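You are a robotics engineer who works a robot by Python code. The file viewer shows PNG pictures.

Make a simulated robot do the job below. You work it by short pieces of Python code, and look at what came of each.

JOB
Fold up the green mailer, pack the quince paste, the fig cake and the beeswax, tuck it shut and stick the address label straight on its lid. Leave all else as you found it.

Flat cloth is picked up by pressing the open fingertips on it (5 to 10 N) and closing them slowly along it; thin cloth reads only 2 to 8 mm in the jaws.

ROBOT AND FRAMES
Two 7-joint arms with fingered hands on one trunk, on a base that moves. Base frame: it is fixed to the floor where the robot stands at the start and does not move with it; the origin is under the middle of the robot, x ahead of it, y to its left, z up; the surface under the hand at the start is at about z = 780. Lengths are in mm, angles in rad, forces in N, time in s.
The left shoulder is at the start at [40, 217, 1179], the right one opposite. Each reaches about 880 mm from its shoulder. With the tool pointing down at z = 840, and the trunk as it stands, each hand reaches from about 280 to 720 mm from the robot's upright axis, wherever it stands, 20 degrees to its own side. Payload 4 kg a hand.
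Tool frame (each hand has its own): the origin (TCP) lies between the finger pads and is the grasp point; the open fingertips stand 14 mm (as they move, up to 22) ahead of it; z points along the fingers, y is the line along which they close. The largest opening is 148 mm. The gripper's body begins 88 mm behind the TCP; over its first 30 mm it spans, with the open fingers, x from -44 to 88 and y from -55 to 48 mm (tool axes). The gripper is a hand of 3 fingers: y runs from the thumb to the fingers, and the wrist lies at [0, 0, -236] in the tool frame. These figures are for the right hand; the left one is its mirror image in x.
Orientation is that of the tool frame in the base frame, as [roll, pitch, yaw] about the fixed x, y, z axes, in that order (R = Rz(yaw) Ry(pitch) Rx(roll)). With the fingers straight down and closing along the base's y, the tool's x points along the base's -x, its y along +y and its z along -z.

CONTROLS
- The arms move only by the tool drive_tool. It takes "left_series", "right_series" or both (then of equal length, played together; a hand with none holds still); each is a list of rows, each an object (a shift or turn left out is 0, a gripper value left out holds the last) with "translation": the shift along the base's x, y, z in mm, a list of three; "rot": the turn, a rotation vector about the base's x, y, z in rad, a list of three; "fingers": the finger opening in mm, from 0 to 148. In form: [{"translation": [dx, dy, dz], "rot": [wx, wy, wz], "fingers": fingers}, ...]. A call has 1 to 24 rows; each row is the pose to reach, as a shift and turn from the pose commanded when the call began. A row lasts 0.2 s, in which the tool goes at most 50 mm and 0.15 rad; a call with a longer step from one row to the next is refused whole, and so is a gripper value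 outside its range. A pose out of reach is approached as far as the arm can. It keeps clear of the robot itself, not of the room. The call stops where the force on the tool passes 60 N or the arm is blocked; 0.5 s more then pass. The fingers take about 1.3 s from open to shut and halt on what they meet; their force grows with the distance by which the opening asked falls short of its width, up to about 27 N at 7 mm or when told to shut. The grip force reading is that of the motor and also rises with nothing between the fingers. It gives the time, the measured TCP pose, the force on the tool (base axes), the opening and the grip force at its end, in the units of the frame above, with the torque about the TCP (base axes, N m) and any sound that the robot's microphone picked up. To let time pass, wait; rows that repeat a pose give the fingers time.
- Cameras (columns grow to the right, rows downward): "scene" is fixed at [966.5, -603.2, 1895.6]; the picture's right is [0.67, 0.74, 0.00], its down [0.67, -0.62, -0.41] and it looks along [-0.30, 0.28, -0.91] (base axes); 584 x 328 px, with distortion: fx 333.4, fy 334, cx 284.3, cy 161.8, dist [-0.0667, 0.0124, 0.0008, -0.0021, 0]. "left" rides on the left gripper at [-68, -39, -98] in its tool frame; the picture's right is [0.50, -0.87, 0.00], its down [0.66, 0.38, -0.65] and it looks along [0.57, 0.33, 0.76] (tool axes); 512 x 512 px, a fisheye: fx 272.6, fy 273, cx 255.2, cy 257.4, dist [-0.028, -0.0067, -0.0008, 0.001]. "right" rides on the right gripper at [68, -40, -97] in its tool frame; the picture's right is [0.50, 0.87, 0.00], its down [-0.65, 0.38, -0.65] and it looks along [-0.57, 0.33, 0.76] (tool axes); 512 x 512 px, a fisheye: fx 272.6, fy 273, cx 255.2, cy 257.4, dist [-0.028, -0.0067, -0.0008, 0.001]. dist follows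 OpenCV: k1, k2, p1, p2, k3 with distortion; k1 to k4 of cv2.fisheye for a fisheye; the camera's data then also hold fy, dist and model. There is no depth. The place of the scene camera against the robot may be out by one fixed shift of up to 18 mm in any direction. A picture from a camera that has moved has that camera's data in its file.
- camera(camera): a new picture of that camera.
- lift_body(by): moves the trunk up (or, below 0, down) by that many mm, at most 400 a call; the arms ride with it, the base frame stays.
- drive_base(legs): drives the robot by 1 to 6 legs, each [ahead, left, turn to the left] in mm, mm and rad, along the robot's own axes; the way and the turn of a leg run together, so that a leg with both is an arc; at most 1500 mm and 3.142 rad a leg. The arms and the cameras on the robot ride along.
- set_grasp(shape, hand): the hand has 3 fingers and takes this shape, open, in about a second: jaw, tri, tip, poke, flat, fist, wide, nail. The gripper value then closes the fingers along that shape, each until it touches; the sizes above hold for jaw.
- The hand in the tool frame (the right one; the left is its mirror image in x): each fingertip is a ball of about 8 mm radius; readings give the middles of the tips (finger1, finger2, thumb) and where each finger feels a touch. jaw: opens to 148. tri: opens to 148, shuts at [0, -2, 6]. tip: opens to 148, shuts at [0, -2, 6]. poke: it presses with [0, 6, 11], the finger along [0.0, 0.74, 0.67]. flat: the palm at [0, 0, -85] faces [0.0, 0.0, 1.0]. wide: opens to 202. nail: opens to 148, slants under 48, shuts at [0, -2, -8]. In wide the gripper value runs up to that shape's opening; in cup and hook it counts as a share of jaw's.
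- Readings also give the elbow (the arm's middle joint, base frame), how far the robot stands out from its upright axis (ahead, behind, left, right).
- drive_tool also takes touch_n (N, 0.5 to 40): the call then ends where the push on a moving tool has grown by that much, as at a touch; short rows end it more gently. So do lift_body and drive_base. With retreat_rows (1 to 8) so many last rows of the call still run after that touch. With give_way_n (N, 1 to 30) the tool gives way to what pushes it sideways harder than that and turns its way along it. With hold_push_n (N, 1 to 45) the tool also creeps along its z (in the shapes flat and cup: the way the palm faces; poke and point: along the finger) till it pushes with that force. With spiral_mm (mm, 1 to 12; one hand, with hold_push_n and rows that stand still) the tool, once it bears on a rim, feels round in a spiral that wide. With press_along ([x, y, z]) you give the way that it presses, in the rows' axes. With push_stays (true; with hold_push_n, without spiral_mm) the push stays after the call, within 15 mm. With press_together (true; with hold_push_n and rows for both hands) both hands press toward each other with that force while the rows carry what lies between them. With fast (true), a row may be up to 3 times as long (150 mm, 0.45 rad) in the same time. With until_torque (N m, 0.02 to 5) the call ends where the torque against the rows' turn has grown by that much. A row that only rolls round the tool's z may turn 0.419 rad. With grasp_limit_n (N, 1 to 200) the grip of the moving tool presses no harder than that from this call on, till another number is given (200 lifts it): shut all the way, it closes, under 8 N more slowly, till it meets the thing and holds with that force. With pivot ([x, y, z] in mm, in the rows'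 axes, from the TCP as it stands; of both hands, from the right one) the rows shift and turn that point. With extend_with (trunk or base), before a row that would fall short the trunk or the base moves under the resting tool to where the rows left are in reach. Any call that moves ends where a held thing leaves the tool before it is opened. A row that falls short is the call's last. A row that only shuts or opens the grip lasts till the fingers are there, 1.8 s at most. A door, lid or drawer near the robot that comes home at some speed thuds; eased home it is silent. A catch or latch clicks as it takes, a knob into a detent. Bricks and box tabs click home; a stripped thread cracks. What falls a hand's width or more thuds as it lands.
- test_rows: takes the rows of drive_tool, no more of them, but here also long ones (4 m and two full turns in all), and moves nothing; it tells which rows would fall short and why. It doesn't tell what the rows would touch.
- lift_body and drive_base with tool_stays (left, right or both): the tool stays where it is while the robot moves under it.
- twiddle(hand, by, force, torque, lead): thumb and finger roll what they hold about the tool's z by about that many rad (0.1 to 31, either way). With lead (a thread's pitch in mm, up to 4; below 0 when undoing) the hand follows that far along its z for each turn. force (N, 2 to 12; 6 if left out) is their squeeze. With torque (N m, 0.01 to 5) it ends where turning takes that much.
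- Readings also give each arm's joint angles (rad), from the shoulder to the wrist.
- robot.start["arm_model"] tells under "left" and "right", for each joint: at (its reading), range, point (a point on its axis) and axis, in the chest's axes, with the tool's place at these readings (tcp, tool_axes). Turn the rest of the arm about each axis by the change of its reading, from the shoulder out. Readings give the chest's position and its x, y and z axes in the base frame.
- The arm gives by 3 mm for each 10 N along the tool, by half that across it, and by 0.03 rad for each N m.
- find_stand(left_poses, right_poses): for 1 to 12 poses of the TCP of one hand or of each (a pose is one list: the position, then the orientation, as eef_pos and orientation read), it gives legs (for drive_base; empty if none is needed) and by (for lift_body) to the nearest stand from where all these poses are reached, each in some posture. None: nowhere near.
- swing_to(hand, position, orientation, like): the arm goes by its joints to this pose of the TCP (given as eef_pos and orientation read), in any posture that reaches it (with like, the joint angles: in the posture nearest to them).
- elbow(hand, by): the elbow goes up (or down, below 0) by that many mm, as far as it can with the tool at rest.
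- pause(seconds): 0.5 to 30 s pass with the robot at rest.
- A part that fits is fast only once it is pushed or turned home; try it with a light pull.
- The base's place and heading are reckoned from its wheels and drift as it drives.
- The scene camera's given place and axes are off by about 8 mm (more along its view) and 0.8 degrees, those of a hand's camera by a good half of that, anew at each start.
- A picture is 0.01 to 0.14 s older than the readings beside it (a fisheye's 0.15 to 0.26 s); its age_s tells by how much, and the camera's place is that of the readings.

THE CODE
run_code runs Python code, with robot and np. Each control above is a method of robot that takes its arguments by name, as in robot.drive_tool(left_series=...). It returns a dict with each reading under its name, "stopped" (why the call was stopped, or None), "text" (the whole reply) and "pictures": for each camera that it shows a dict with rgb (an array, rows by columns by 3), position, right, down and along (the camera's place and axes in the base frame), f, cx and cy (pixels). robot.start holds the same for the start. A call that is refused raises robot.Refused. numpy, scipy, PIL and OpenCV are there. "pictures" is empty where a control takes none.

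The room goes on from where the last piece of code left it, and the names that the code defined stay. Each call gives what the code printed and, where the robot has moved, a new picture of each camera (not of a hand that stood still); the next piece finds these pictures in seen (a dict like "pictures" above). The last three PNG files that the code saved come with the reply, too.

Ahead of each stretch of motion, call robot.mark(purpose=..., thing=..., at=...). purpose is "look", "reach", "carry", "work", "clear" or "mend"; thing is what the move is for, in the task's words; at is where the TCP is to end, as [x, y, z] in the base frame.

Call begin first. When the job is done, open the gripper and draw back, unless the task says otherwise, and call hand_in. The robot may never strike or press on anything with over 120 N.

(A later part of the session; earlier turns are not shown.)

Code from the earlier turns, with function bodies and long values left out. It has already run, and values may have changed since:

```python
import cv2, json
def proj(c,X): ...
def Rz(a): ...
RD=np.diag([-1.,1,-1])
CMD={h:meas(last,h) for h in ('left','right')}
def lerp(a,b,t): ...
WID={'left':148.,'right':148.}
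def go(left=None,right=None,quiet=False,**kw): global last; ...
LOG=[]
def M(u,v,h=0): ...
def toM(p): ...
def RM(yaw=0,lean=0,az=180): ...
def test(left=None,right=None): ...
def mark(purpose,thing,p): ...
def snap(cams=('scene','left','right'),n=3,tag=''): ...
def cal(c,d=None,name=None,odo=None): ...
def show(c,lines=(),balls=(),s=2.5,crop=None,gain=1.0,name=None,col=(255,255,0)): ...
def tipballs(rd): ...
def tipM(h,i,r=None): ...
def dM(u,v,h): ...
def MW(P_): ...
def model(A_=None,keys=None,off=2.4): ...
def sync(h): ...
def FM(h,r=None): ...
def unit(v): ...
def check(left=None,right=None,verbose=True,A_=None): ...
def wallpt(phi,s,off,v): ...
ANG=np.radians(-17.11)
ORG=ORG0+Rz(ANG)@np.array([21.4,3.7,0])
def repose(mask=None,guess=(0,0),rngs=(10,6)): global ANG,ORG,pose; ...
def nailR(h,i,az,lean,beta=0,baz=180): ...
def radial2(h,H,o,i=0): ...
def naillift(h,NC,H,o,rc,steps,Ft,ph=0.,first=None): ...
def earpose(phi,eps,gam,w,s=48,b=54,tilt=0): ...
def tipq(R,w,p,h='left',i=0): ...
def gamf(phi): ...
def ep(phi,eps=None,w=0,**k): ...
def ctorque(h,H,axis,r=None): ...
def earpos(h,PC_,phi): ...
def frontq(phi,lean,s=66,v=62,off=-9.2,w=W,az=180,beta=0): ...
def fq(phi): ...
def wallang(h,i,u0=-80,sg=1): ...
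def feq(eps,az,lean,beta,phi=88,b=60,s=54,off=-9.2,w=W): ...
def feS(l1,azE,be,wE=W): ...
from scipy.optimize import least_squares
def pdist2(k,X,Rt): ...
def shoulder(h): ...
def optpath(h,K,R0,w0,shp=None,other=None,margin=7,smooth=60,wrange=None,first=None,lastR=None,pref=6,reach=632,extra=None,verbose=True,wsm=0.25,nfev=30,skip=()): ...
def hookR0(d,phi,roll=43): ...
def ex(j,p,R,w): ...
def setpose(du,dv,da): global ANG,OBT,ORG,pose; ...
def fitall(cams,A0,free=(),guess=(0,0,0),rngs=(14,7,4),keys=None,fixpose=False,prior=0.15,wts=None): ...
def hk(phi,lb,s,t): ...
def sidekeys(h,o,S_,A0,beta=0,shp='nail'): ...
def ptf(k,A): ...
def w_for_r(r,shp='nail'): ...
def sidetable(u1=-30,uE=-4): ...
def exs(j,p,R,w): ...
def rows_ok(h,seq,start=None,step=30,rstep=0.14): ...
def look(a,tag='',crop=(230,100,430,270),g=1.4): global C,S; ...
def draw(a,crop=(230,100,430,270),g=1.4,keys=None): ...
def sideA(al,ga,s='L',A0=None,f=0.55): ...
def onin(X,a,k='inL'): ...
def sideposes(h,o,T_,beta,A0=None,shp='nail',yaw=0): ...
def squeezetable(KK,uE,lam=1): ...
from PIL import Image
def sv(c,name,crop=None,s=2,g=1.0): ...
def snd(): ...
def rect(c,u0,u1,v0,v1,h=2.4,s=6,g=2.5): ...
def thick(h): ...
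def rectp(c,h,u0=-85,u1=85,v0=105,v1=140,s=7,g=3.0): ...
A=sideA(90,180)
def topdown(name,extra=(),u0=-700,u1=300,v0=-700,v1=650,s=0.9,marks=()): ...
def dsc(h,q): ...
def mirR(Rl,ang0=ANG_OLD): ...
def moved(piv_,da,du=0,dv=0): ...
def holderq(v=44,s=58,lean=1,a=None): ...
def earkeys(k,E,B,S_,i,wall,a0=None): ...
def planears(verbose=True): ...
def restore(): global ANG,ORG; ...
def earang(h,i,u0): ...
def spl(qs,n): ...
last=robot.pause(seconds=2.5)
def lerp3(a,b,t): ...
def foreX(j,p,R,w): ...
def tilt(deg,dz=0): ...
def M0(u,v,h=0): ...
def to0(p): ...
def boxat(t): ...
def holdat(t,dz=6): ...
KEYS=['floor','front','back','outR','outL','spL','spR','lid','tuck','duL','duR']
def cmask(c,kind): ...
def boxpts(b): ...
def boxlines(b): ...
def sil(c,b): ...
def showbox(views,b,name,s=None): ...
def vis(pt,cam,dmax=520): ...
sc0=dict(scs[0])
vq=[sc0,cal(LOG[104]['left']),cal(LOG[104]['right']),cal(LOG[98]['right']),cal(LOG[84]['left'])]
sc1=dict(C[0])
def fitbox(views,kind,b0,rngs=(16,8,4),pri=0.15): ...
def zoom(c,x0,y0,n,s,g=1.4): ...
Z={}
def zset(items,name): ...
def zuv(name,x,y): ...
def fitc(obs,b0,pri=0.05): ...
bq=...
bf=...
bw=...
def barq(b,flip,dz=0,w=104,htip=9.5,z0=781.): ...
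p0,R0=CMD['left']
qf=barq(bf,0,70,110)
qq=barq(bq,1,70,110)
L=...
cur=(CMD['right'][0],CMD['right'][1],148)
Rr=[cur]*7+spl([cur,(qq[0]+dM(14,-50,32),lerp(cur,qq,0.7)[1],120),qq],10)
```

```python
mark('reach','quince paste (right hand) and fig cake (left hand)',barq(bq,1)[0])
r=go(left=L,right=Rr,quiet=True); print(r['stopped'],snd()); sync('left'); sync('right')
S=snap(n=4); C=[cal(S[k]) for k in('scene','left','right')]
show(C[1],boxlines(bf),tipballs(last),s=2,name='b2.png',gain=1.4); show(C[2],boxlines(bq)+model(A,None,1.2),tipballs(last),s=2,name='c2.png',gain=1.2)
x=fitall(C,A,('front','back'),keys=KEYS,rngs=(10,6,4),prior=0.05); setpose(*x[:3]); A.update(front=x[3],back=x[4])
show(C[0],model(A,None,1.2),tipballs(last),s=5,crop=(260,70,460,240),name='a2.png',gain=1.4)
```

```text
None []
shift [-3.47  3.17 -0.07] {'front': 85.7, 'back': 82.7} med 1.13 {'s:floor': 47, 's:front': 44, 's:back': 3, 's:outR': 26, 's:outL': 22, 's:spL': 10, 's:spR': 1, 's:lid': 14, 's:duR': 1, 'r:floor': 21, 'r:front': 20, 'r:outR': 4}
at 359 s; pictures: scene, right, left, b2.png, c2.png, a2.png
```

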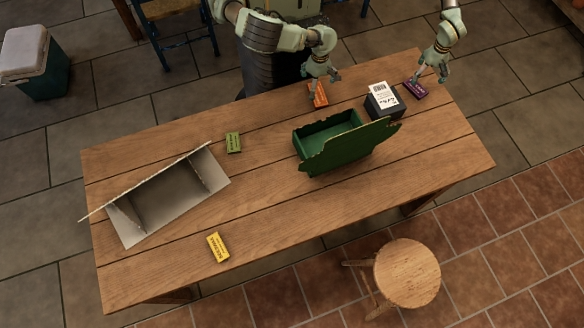

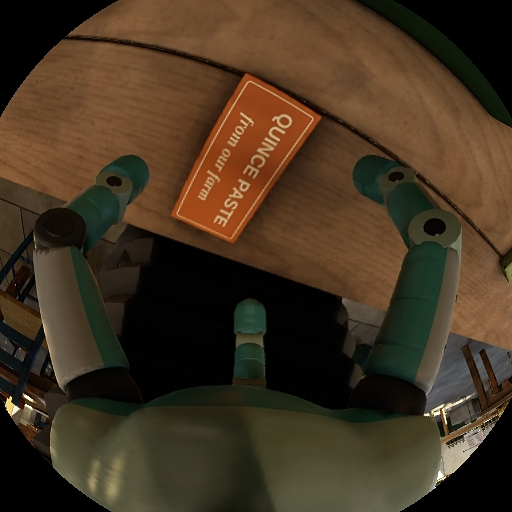

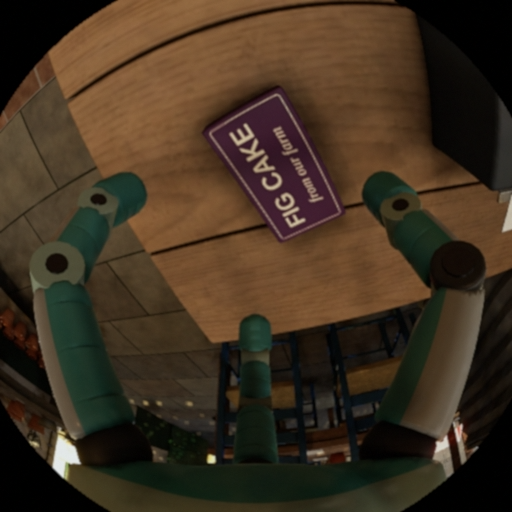

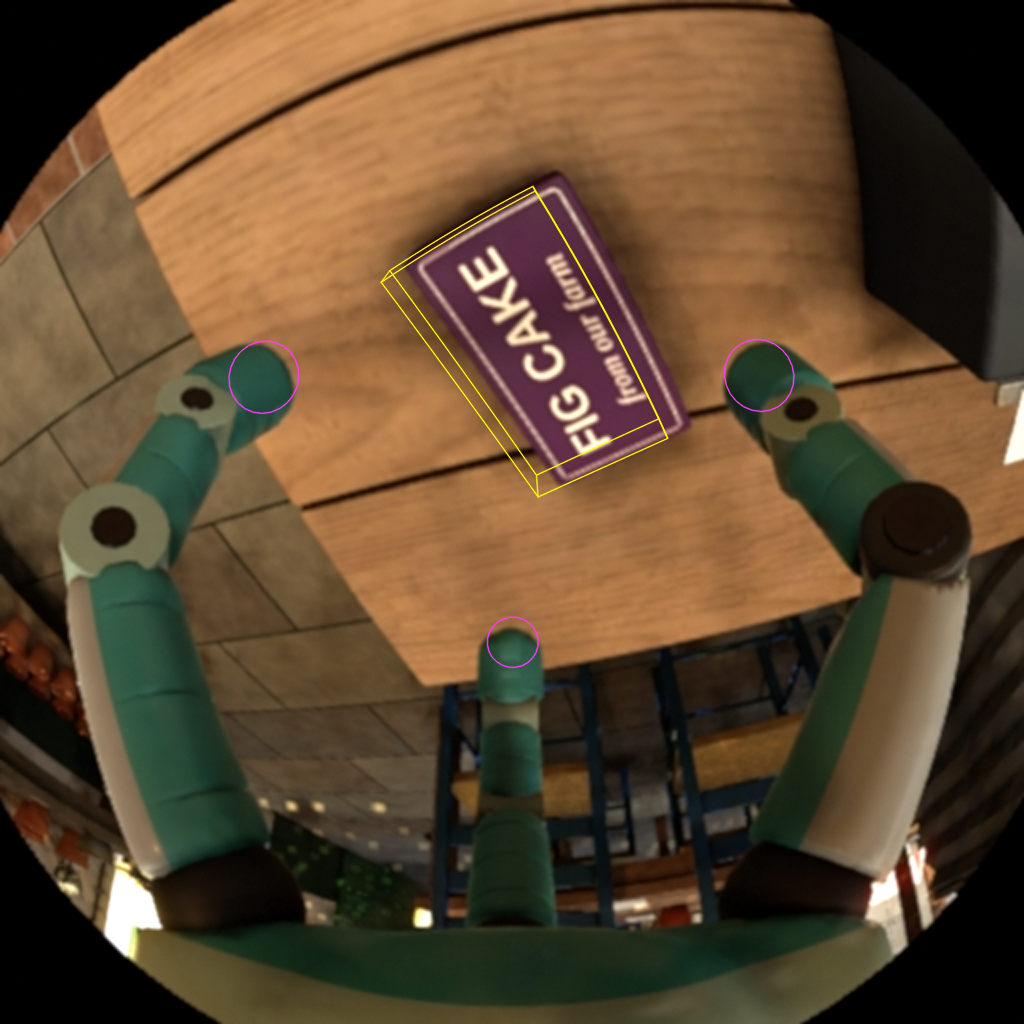

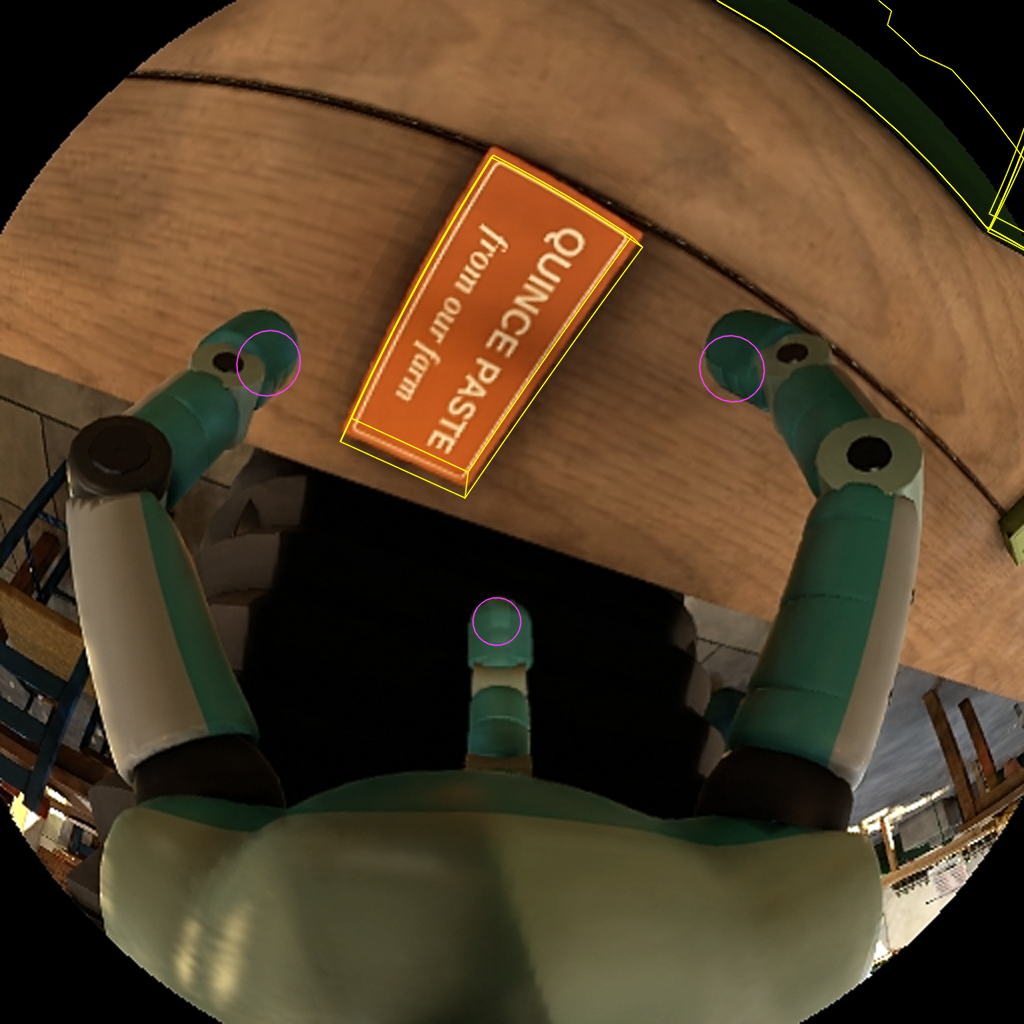

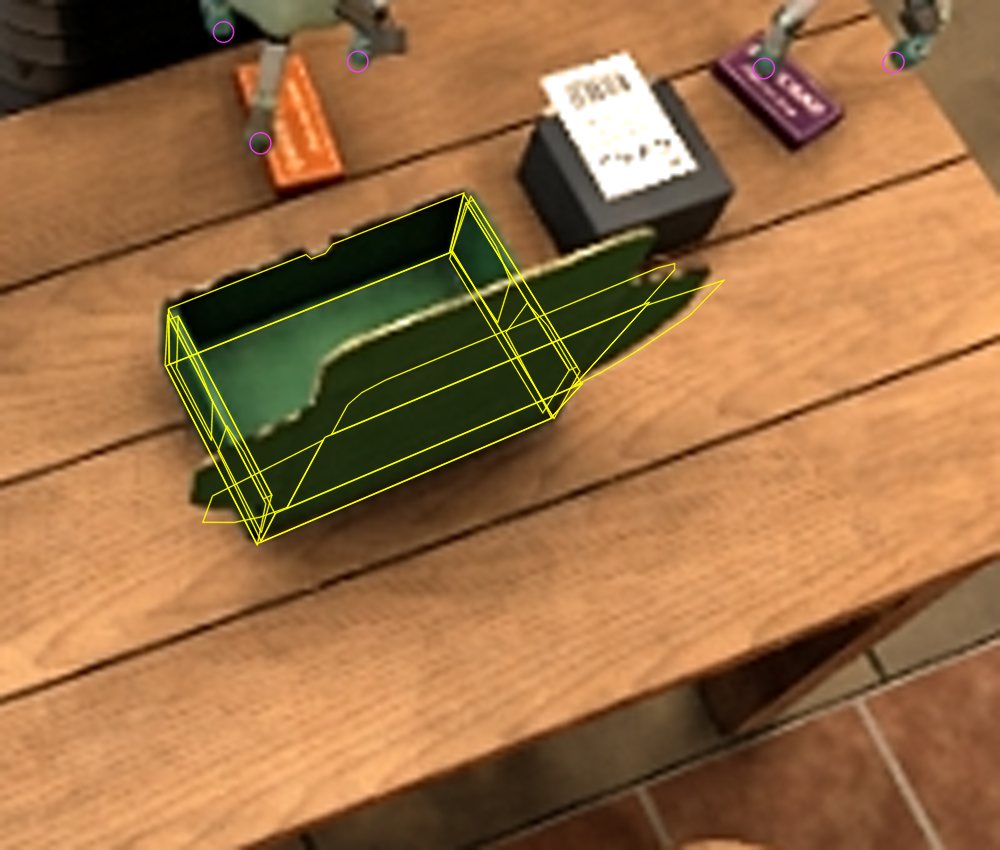

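```python
def fitv(c,pts,b0,pri=(0.3,0.3,1.0)):
    b0=np.array(b0,float); uv=(np.array(pts,float)+0.5)/2-0.5
    s=least_squares(lambda b:np.r_[(proj(c,boxpts(b)[4:])-uv).ravel(),(b[3:]-b0[3:])*pri],b0,x_scale=[1,1,0.02,1,1,1]); print(s.x[:2].round(1),'yaw %.1f'%np.degrees(s.x[2]),s.x[3:].round(1),'rms %.2f'%np.sqrt((s.fun**2).mean())); return s.x
bf=fitv(C[1],[(407,262),(560,171),(691,425),(563,484)],bf)
bq=fitv(C[2],[(492,146),(643,233),(465,486),(345,430)],bq)
L=[barq(bf,0,dz,w,9.8) for dz,w in((48,106),(26,104),(10,102),(2,100),(0,100))]
Rr=[barq(bq,1,dz,w,10.5) for dz,w in((48,106),(26,104),(10,102),(2,100),(0,100))]
check(L,Rr)
r=go(left=L,right=Rr,quiet=True); print(r['stopped'],FM('left'),FM('right'),[tipM(h,i)[2].round(1) for h in('left','right') for i in range(3)])
S=snap(('left','right'),n=3); show(cal(S['left']),boxlines(bf),tipballs(last),s=1.6,name='b3.png',gain=1.4); show(cal(S['right']),boxlines(bq),tipballs(last),s=1.6,name='c3.png',gain=1.2)
```

```text
[719.6 355.4] yaw -6.7 [101.4  53.9  14.2] rms 0.29
[480.3  24.7] yaw -26.8 [119.1  54.5  17.9] rms 0.48
5 rows {'l -ik': (-0.1, 3), 'l disp': (62, 0, 'f2.1'), 'l table': (2, 4, 'f0.2'), 'r -ik': (-0.1, 3), 'r table': (2, 4, 'f0.2'), 'hands': (215, 0, 'upper', 'body-236')}
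  left [ 1.84  1.25 -2.21  1.76 -1.96  1.4  -1.23] elbow [-340.  562.  357.]
  right [ 1.88 -0.11 -2.19  2.06 -1.83  1.    0.32] elbow [-171. -159.  435.]
None [ 0.25  0.19 -0.2 ] [ 0.31 -0.32 -0.2 ] [np.float64(8.8), np.float64(8.4), np.float64(8.3), np.float64(12.0), np.float64(12.2), np.float64(11.1)]
at 360 s; pictures: scene, right, left, b3.png, c3.png
```

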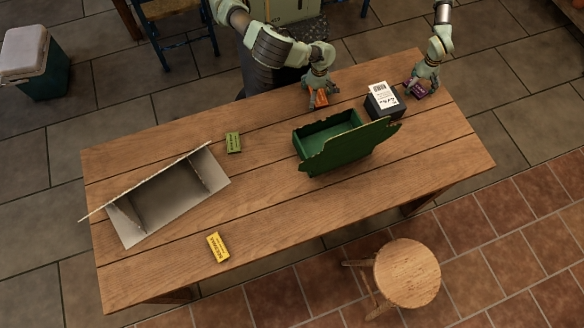

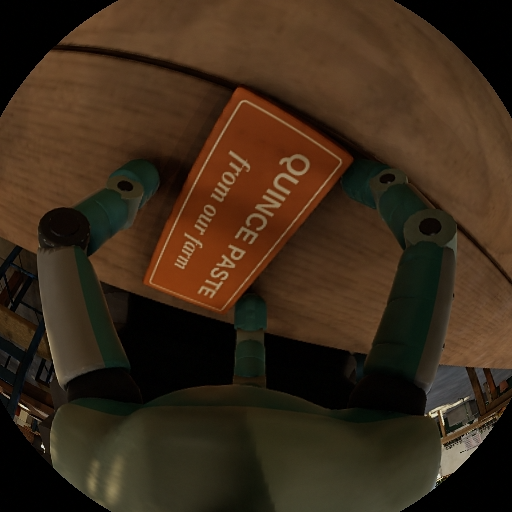

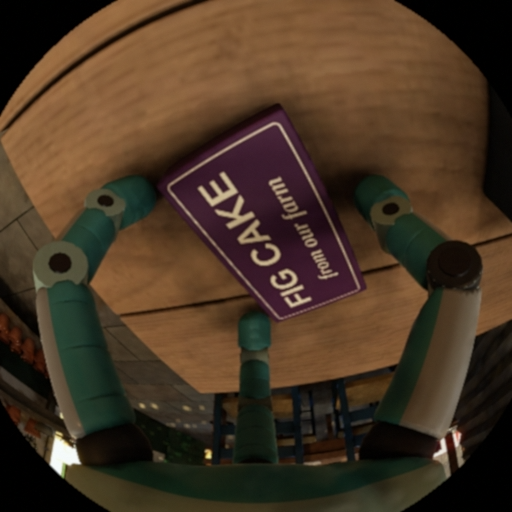

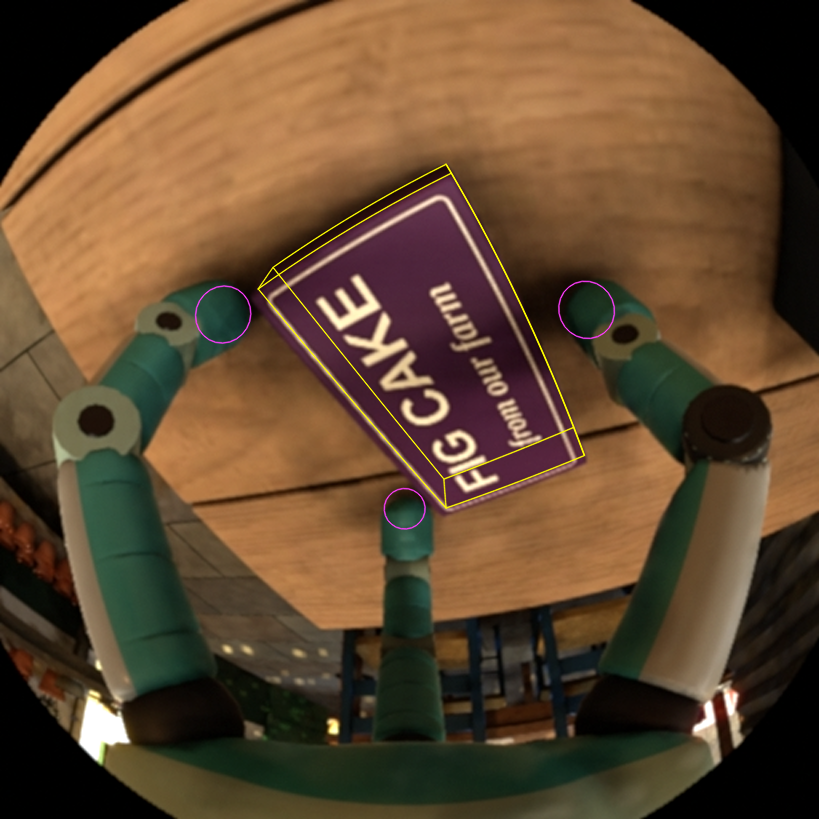

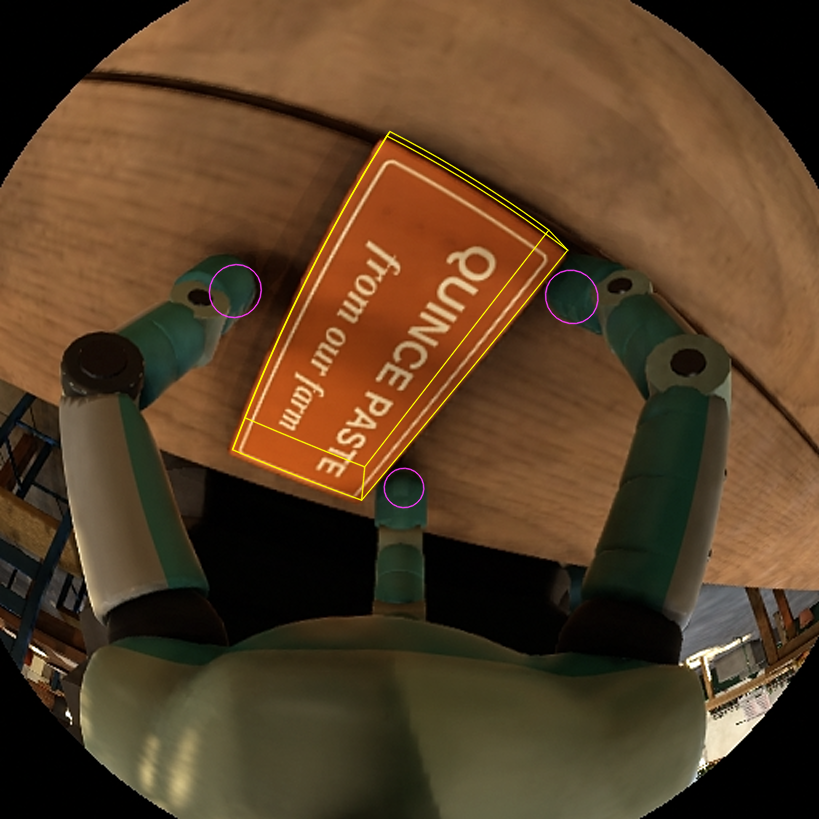

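```python
r=go(left=[(CMD['left'][0],CMD['left'][1],0)]*3,right=[(CMD['right'][0],CMD['right'][1],0)]*3,quiet=True,grasp_limit_n=14)
print(r['stopped'],[(last[h+'_width'],last[h+'_grip_force'],last[h+'_touch'],last[h+'_fingertips'],FM(h)) for h in('left','right')])
def inbox(b,u,v,z0=2.4): o=b.copy(); o[:2]=M(u,v)[:2]; o[2]=ANG; return o
A.update(front=86.5,back=85.5)
cR=(CMD['right'][0],CMD['right'][1],0); cL=(CMD['left'][0],CMD['left'][1],0)
hq=barq(inbox(bq,-6,-45),1,105,0,10.5)
Rr=spl([cR,(cR[0]+dM(2,-2,35),cR[1],0),(cR[0]+dM(30,-20,100),lerp(cR,hq,0.3)[1],0),(hq[0]+dM(-70,22,10),lerp(cR,hq,0.8)[1],0),hq],12)
wf=(MW(np.array([-50,300,140.])),Rz(ANG)@RD,0)
L=spl([cL,(cL[0]+dM(0,0,35),cL[1],0),(cL[0]+dM(10,-15,105),cL[1],0),(wf[0]+dM(-20,60,0),lerp(cL,wf,0.7)[1],0),wf],12)
WID['left']=WID['right']=0
def ckw(L,Rr,wl,wr,**k): check([(q[0],q[1],wl) for q in L] if L else None,[(q[0],q[1],wr) for q in Rr] if Rr else None,**k)
ckw(L,Rr,78,78,A_=A)
```

```text
None [(66.7, 13.9, [[-25.8, 13.6, 4.9], [27.8, 11.8, 4.1], [0.9, -44.0, 7.0]], [[-26.0, 18.4, 4.4], [27.9, 18.2, 3.4], [0.0, -47.8, 6.1]], array([-0.13, -0.04,  0.1 ])), (65.8, 13.8, [[24.5, 14.2, 4.1], [-26.2, 15.0, 3.7], [-0.2, -40.4, 5.9]], [[23.8, 20.6, 4.2], [-26.2, 20.1, 4.2], [-0.1, -45.6, 5.7]], array([ 0.17, -0.09, -0.03]))]
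12 rows {'l -ik': (-0.0, 0), 'l disp': (48, 11, 'f2.2'), 'l table': (23, 0, 'f0.2'), 'r -ik': (-0.0, 0), 'r table': (29, 0, 'f0.2'), 'hands': (218, 0, 'upper', 'body-236'), 'r lid': (7, 11, 'cam'), 'r tuck': (9, 11, 'cam')}
  left [ 1.99  0.91 -2.05  1.79 -1.85  1.66 -1.21] elbow [-251.  489.  421.]
  right [ 1.96  0.14 -2.19  1.39 -1.42  1.35 -1.01] elbow [-180. -250.  458.]
at 363 s; pictures: scene, right, left
```

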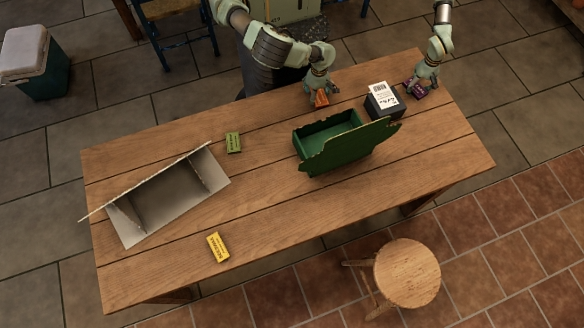

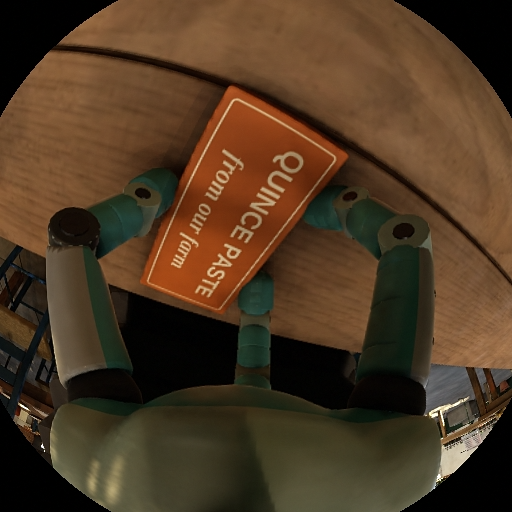

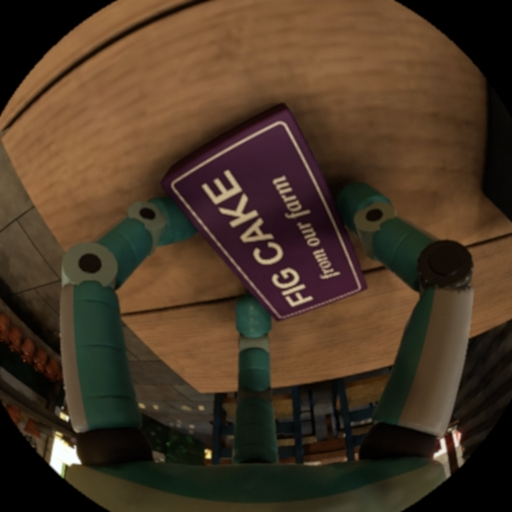

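```python
hq=barq(inbox(bq,-14,-45),1,100,0,10.5)
Rr=spl([cR,(cR[0]+dM(2,-2,35),cR[1],0),(cR[0]+dM(30,-20,100),lerp(cR,hq,0.3)[1],0),(hq[0]+dM(-70,22,12),lerp(cR,hq,0.8)[1],0),hq],12)
print(np.array([toM(q[0]) for q in Rr]).round().tolist())
mark('carry','quince paste',barq(inbox(bq,-6,-45),1,2.4,0,10.5)[0])
r=go(left=L,right=Rr,quiet=True); print(r['stopped'],snd(),FM('left'),FM('right'),last['left_width'],last['right_width'])
S=snap(n=4); C=[cal(S[k]) for k in('scene','left','right')]
KEYS=['floor','front','back','outR','outL','spL','spR','lid','tuck','duL','duR']
x=fitall(C,A,('front','back'),keys=KEYS,rngs=(10,6,4),prior=0.1,wts=[0.7,1,1]); setpose(*x[:3]); A.update(front=x[3],back=x[4]); draw(A,crop=(260,70,460,240))
```

```text
[[-229.0, 42.0, 42.0], [-225.0, 39.0, 69.0], [-216.0, 33.0, 94.0], [-203.0, 25.0, 114.0], [-185.0, 14.0, 127.0], [-163.0, 2.0, 134.0], [-139.0, -10.0, 135.0], [-114.0, -22.0, 133.0], [-88.0, -33.0, 129.0], [-63.0, -42.0, 125.0], [-38.0, -50.0, 121.0], [-14.0, -57.0, 116.0]]
None [] [ 0.29  0.09 -1.3 ] [ 0.12 -0.7  -1.1 ] 64.7 64.5
shift [-2.34 -1.21 -0.82] {'front': 84.4, 'back': 86.5} med 0.70 {'s:floor': 49, 's:front': 21, 's:back': 43, 's:outR': 27, 's:outL': 21, 's:spL': 10, 's:spR': 1, 's:lid': 7, 's:tuck': 27, 's:duL': 23, 's:duR': 13, 'l:floor': 12, 'l:front': 13, 'l:outL': 19, 'r:front': 7, 'r:outR': 6, 'r:spL': 2, 'r:spR': 17, 'r:lid': 2, 'r:duR': 1}
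at 366 s; pictures: scene, right, left, b.png, c.png, a.png
```

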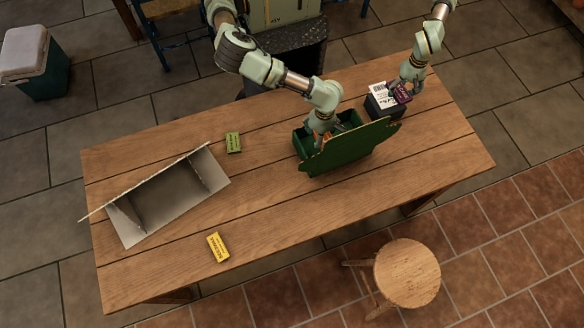

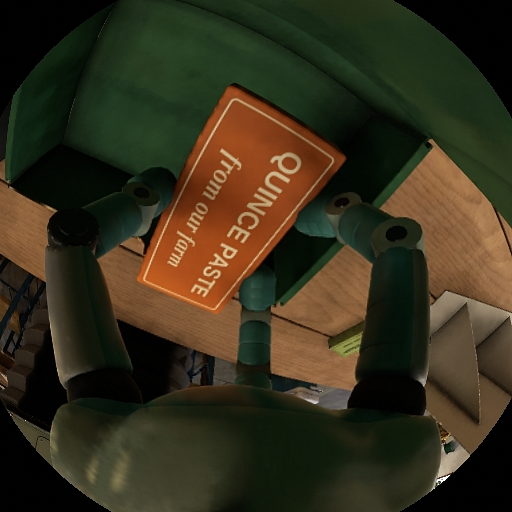

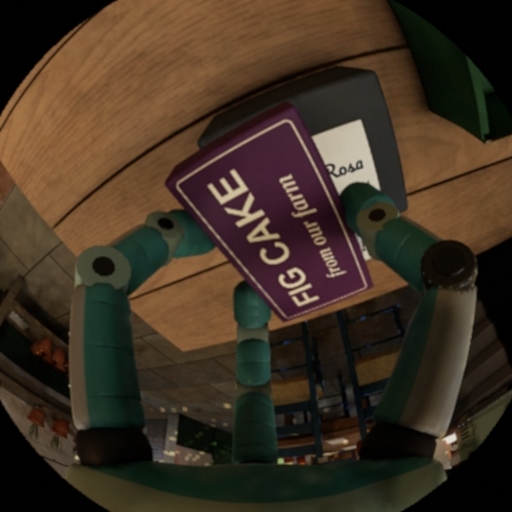

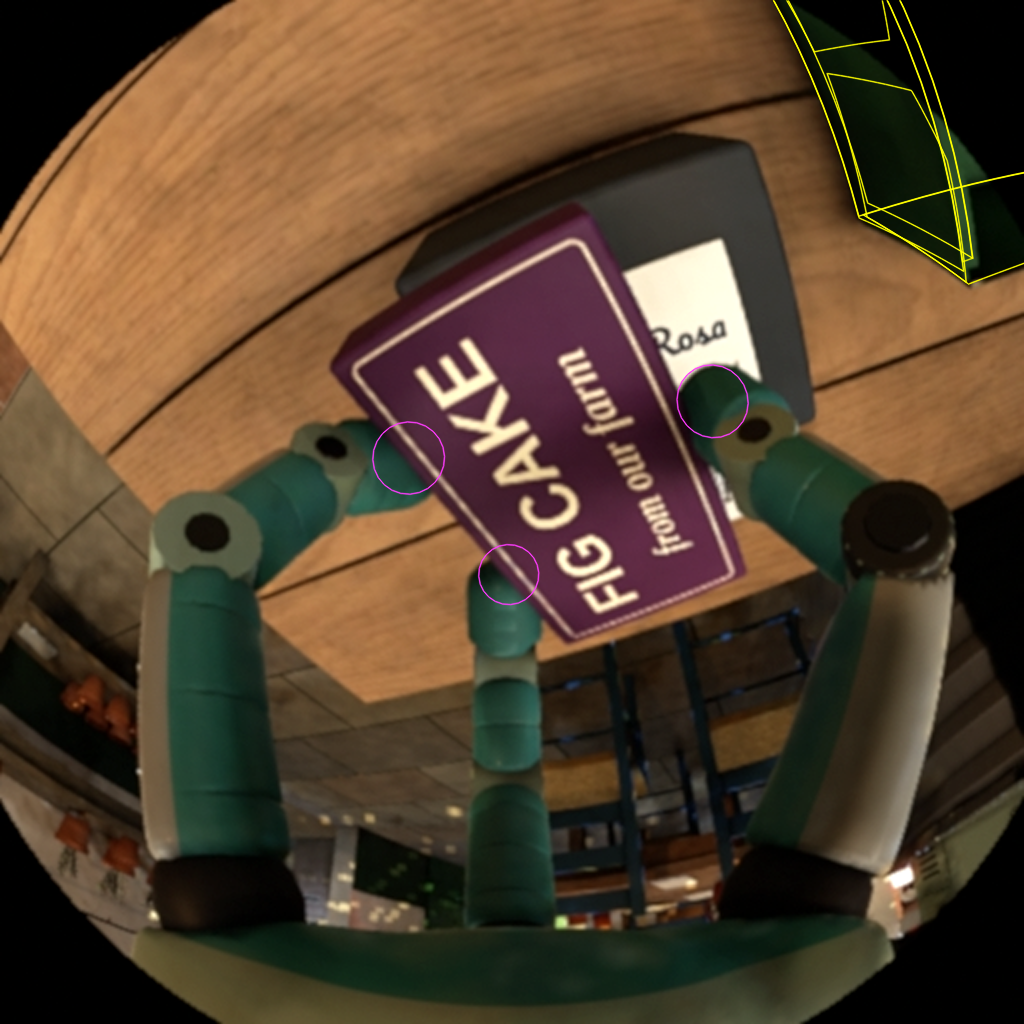

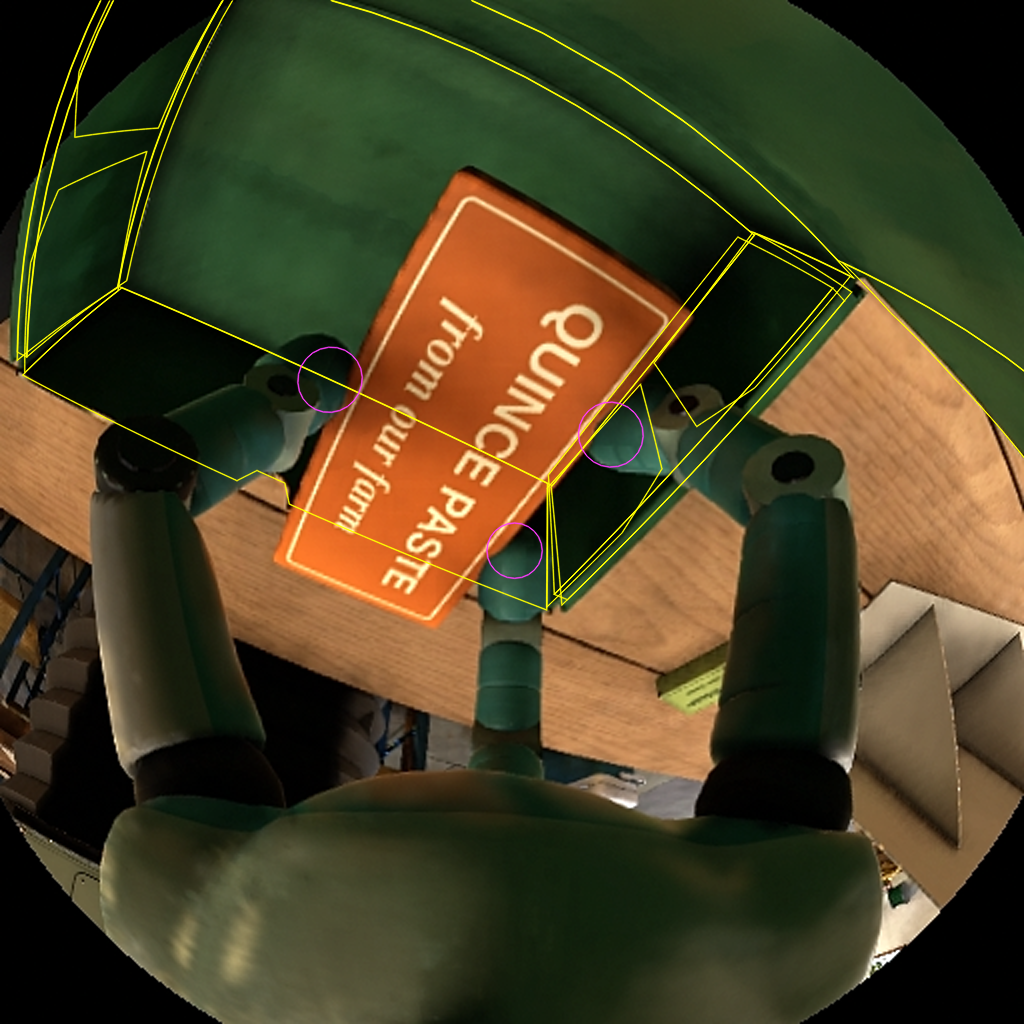

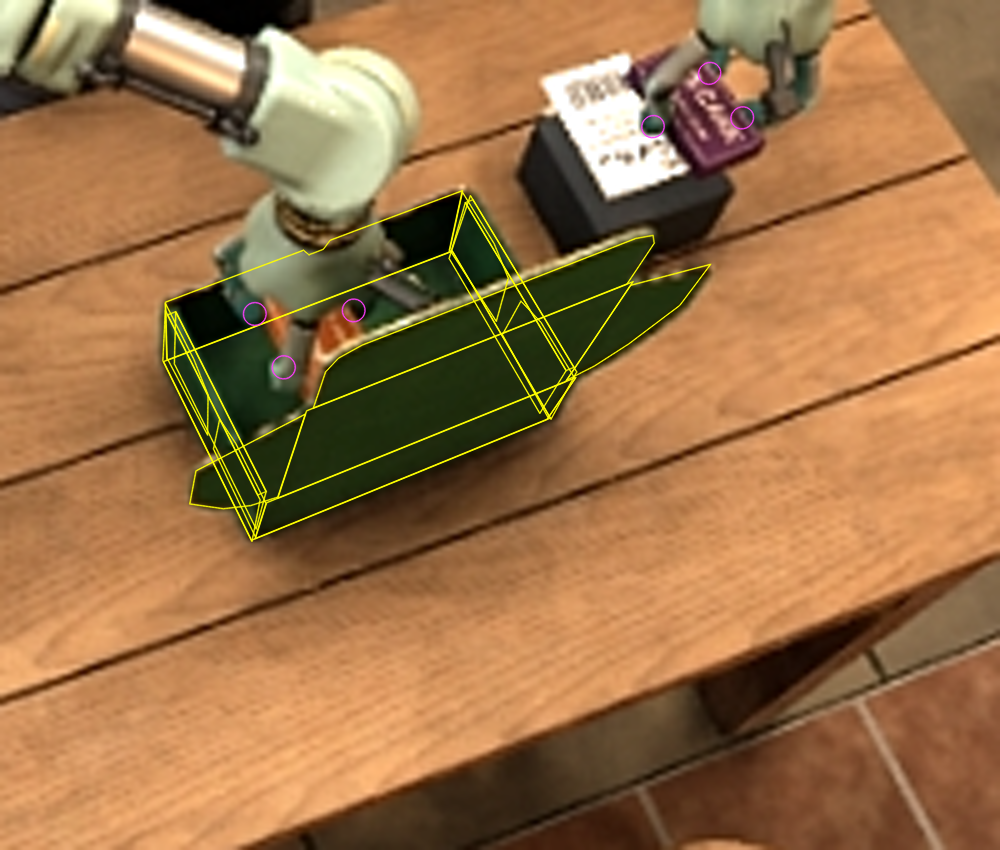

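```python
print([(last[h+'_touch'],last[h+'_fingertips']) for h in('left','right')])
Rr=[barq(inbox(bq,u,-45),1,dz,0,10.5) for u,dz in((-10,72),(-7,44),(-6,20),(-6,8),(-6,3.5),(-6,2.5))]
r=go(right=Rr+[Rr[-1]],quiet=True); print(r['stopped'],snd(),FM('right'),toM(last['right_eef_pos']),[tipM('right',i).round(1) for i in range(3)])
```

```text
[([[-21.1, 10.2, 4.2], [23.2, 9.1, 4.9], [0.4, -44.4, 5.8]], [[-21.2, 14.6, 3.8], [23.1, 14.9, 4.6], [-0.1, -50.0, 5.6]]), ([[22.4, 14.0, 3.9], [-24.8, 12.8, 3.2], [0.1, -43.4, 6.2]], [[21.8, 19.4, 3.5], [-24.5, 19.4, 4.0], [-0.1, -46.9, 6.1]])]
None [] [ 1.1   0.48 -1.  ] [ -6.48 -57.41  20.1 ] [array([ 16.2, -75.1,  16.1]), array([-30.4, -75.3,  16.1]), array([-6.5, -9.1, 14.3])]
at 367 s; pictures: scene, right
```

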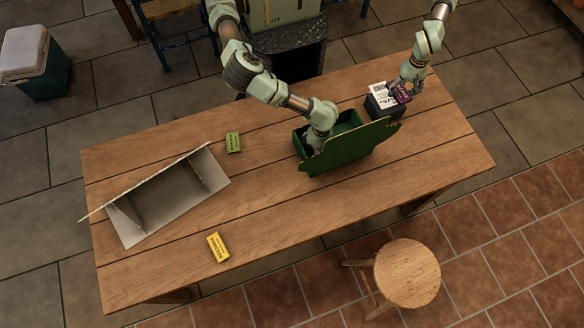

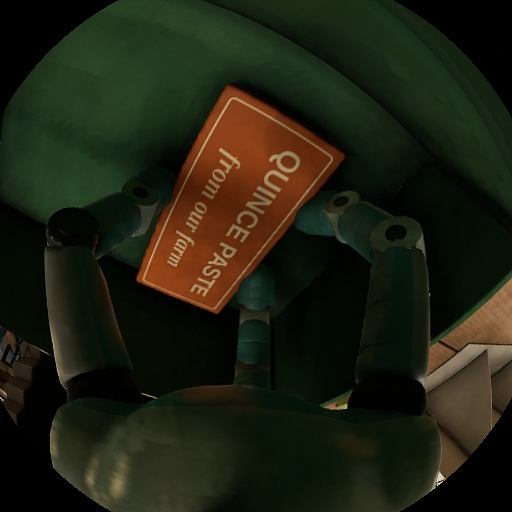

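```python
p0,R0=CMD['right']
Rr=[(p0+dM(0,0,-1.5),R0,0),(p0+dM(0,0,-1.5),R0,84),(p0+dM(0,0,-1.5),R0,92),(p0+dM(0,0,12),R0,94),(p0+dM(-2,0,45),R0,94),(p0+dM(-8,0,82),R0,94),(p0+dM(-22,-8,112),R0,96)]
wR=(MW(np.array([-95,-235,175.])),RM(188,0),96)
Rr+=spl([Rr[-1],(MW(np.array([-70,-130,160.])),RM(184,0),96),wR],7)
cL=(CMD['left'][0],CMD['left'][1],0)
def figq(u,v,dz): q=barq(inbox(bf,u,v),0,dz,0,9.8); return (q[0]+dM(0,5,0),q[1],0)
hf=figq(-16,46,104)
L=[cL]*7+spl([cL,(MW(np.array([-38,170,134.])),hf[1],0),hf],7)
check([(q[0],q[1],66) for q in L],[(q[0],q[1],max(q[2],66)) for q in Rr],A_=A)
mark('clear','quince paste',wR[0])
r=go(right=Rr[:7],quiet=True); print(r['stopped'],snd(),FM('right'))
mark('carry','fig cake',figq(-6,46,2.4)[0])
r=go(left=L[7:],right=Rr[7:],quiet=True); print(r['stopped'],snd(),FM('left'),last['left_fingertips'],last['left_touch'])
S=snap(n=4); C=[cal(S[k]) for k in('scene','left','right')]
x=fitall(C,A,('front','back'),keys=KEYS,rngs=(10,6,4),prior=0.1,wts=[0.7,1,1]); setpose(*x[:3]); A.update(front=x[3],back=x[4]); draw(A,crop=(260,70,460,240))
```

```text
14 rows {'l -ik': (-0.2, 0), 'l disp': (45, 9, 'f1.2'), 'l table': (106, 13, 'f0.2'), 'r -ik': (-0.2, 0), 'r table': (4, 0, 'f0.2'), 'r floor': (1, 0, 'f0.2'), 'r lid': (-4, 0, 'cam'), 'hands': (179, 13, 'body-236', 'cam')}
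  left [ 1.77  0.35 -1.83  1.55 -1.88  1.67 -0.88] elbow [-144.  307.  398.]
  right [ 2.24  0.66 -2.31  1.91 -1.53  1.37 -1.18] elbow [-275. -425.  509.]
None [] [ 0.82 -0.25  0.6 ]
None [] [ 0.28  0.1  -1.1 ] [[-19.9, 14.9, 3.5], [23.9, 14.1, 3.3], [-0.1, -50.0, 5.6]] [[-20.4, 10.7, 3.3], [24.0, 8.4, 3.4], [-0.6, -45.1, 5.7]]
shift [-0.04  2.27 -0.13] {'front': 87.4, 'back': 86.8} med 0.67 {'s:floor': 49, 's:front': 29, 's:back': 45, 's:outR': 26, 's:outL': 11, 's:lid': 11, 's:tuck': 31, 's:duL': 22, 's:duR': 17, 'l:front': 11, 'l:outL': 19, 'l:spL': 17, 'l:lid': 3, 'r:floor': 13, 'r:front': 22, 'r:outR': 24}
at 373 s; pictures: scene, right, left, b.png, c.png, a.png
```

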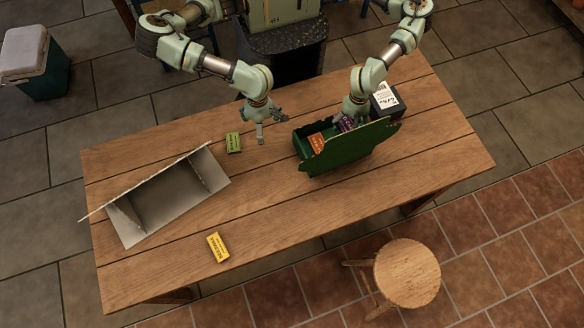

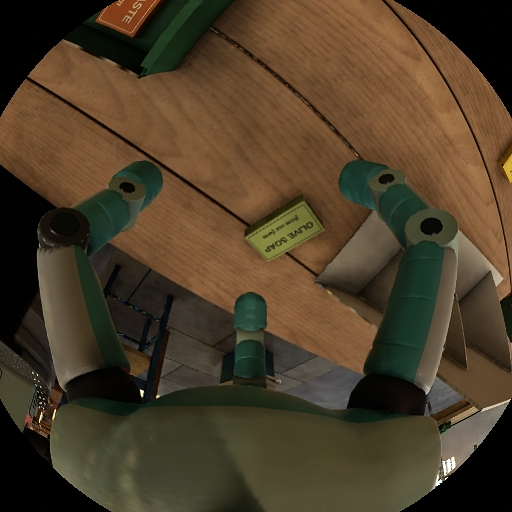

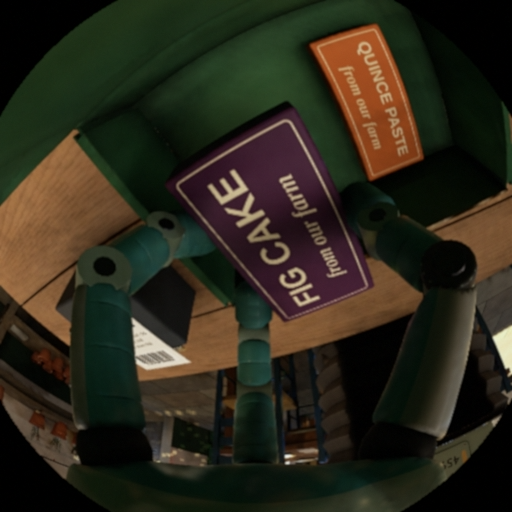

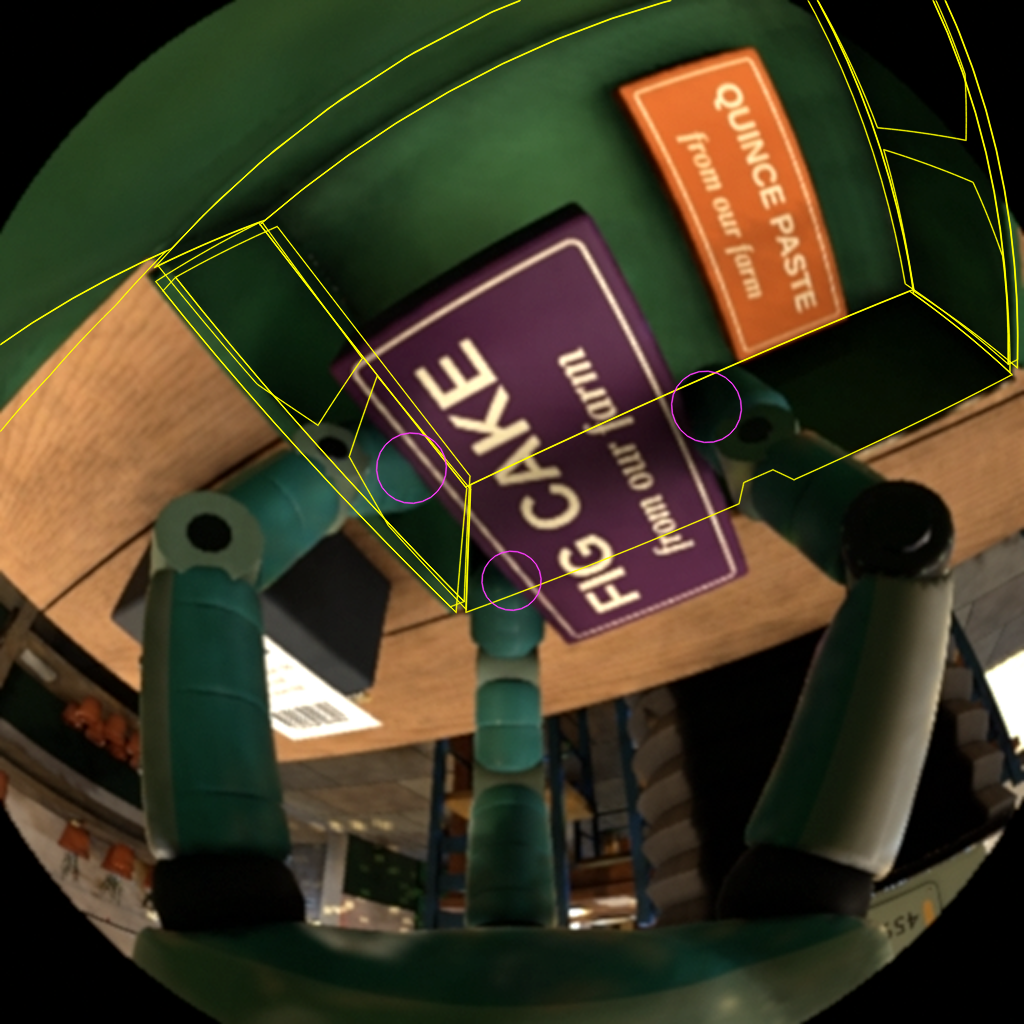

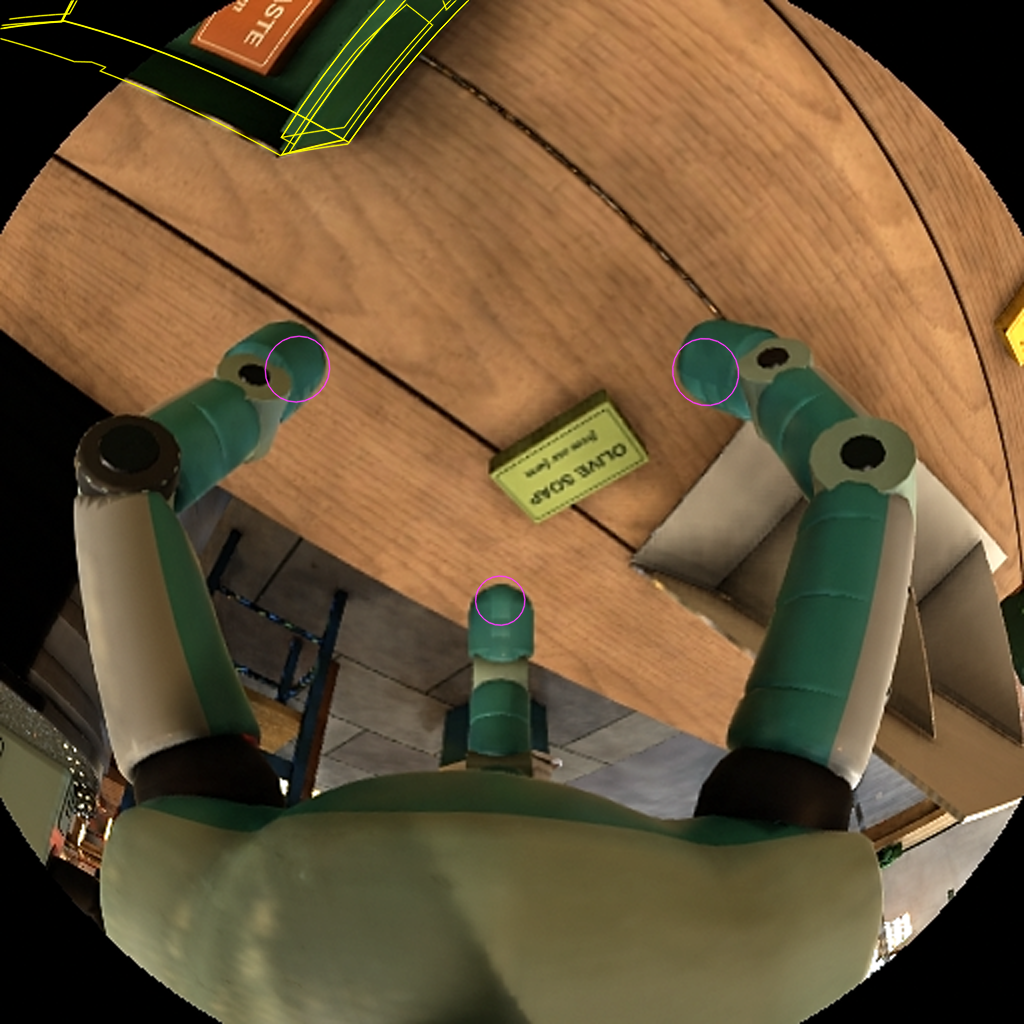

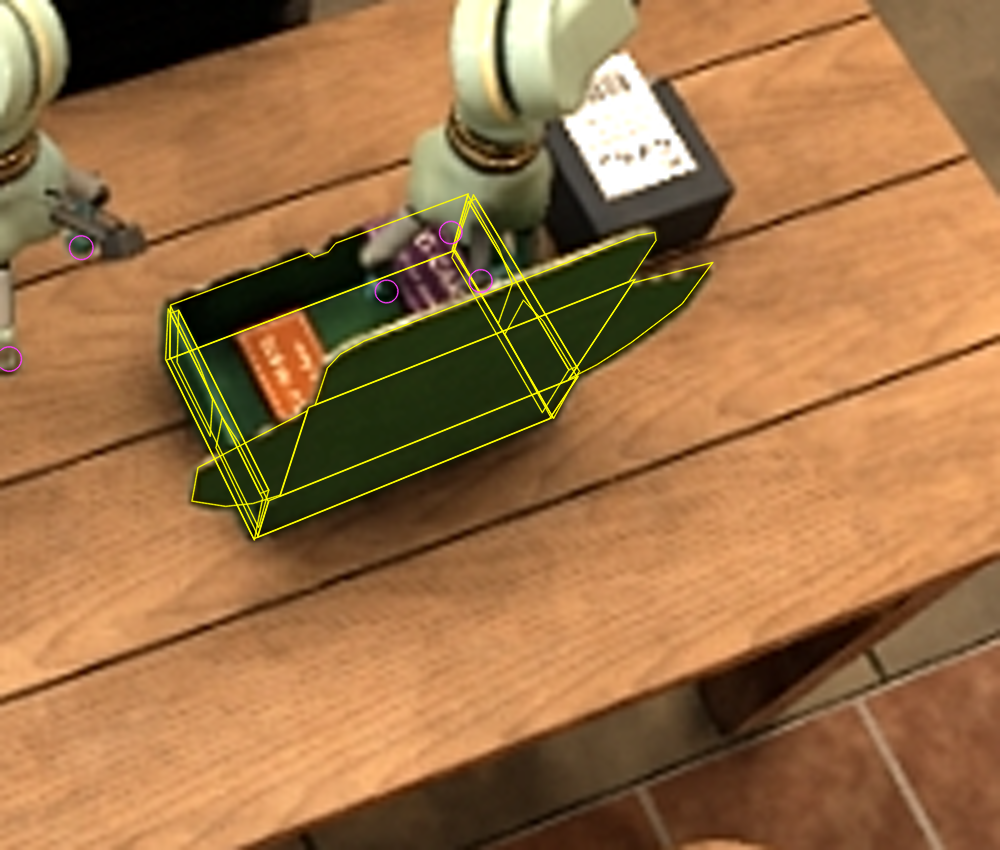

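```python
b=inbox(bq,-6,-45); b[5]=20.3
bqi=fitv(C[1],[(618,88),(754,46),(848,314),(740,362)],b,pri=(1,1,1.5)); QIN=toM(np.r_[bqi[:2],781]); print(QIN,np.degrees(bqi[2]-ANG))
L=[figq(u,45,dz) for u,dz in((-14,74),(-13,46),(-12,22),(-12,9),(-12,4),(-12,2.4))]
check([(q[0],q[1],66) for q in L],None,A_=A)
r=go(left=L+[L[-1]],quiet=True); print(r['stopped'],snd(),FM('left'),toM(last['left_eef_pos']),[tipM('left',i).round(1) for i in range(3)])
```

```text
[ 657.1 -136. ] yaw -19.1 [119.3  55.6  20.5] rms 0.54
[ -7.92 -44.88   0.  ] -0.27345953575909554
6 rows {'l -ik': (-0.2, 3), 'l disp': (100, 2, 'f1.0'), 'l table': (4, 5, 'f0.2'), 'l lid': (4, 3, 'cam'), 'hands': (170, 1, 'body-236', 'cam'), 'l floor': (2, 5, 'f0.2')}
  left [ 1.6   0.34 -1.88  1.5  -1.96  1.51 -0.82] elbow [-139.  297.  335.]
None [] [-0.44 -0.26 -0.7 ] [-13.28  64.7   18.9 ] [array([ 6.5, 79.7, 15.4]), array([-37.3,  78.7,  15.6]), array([-12.9,  14.7,  13.2])]
at 375 s; pictures: scene, left
```

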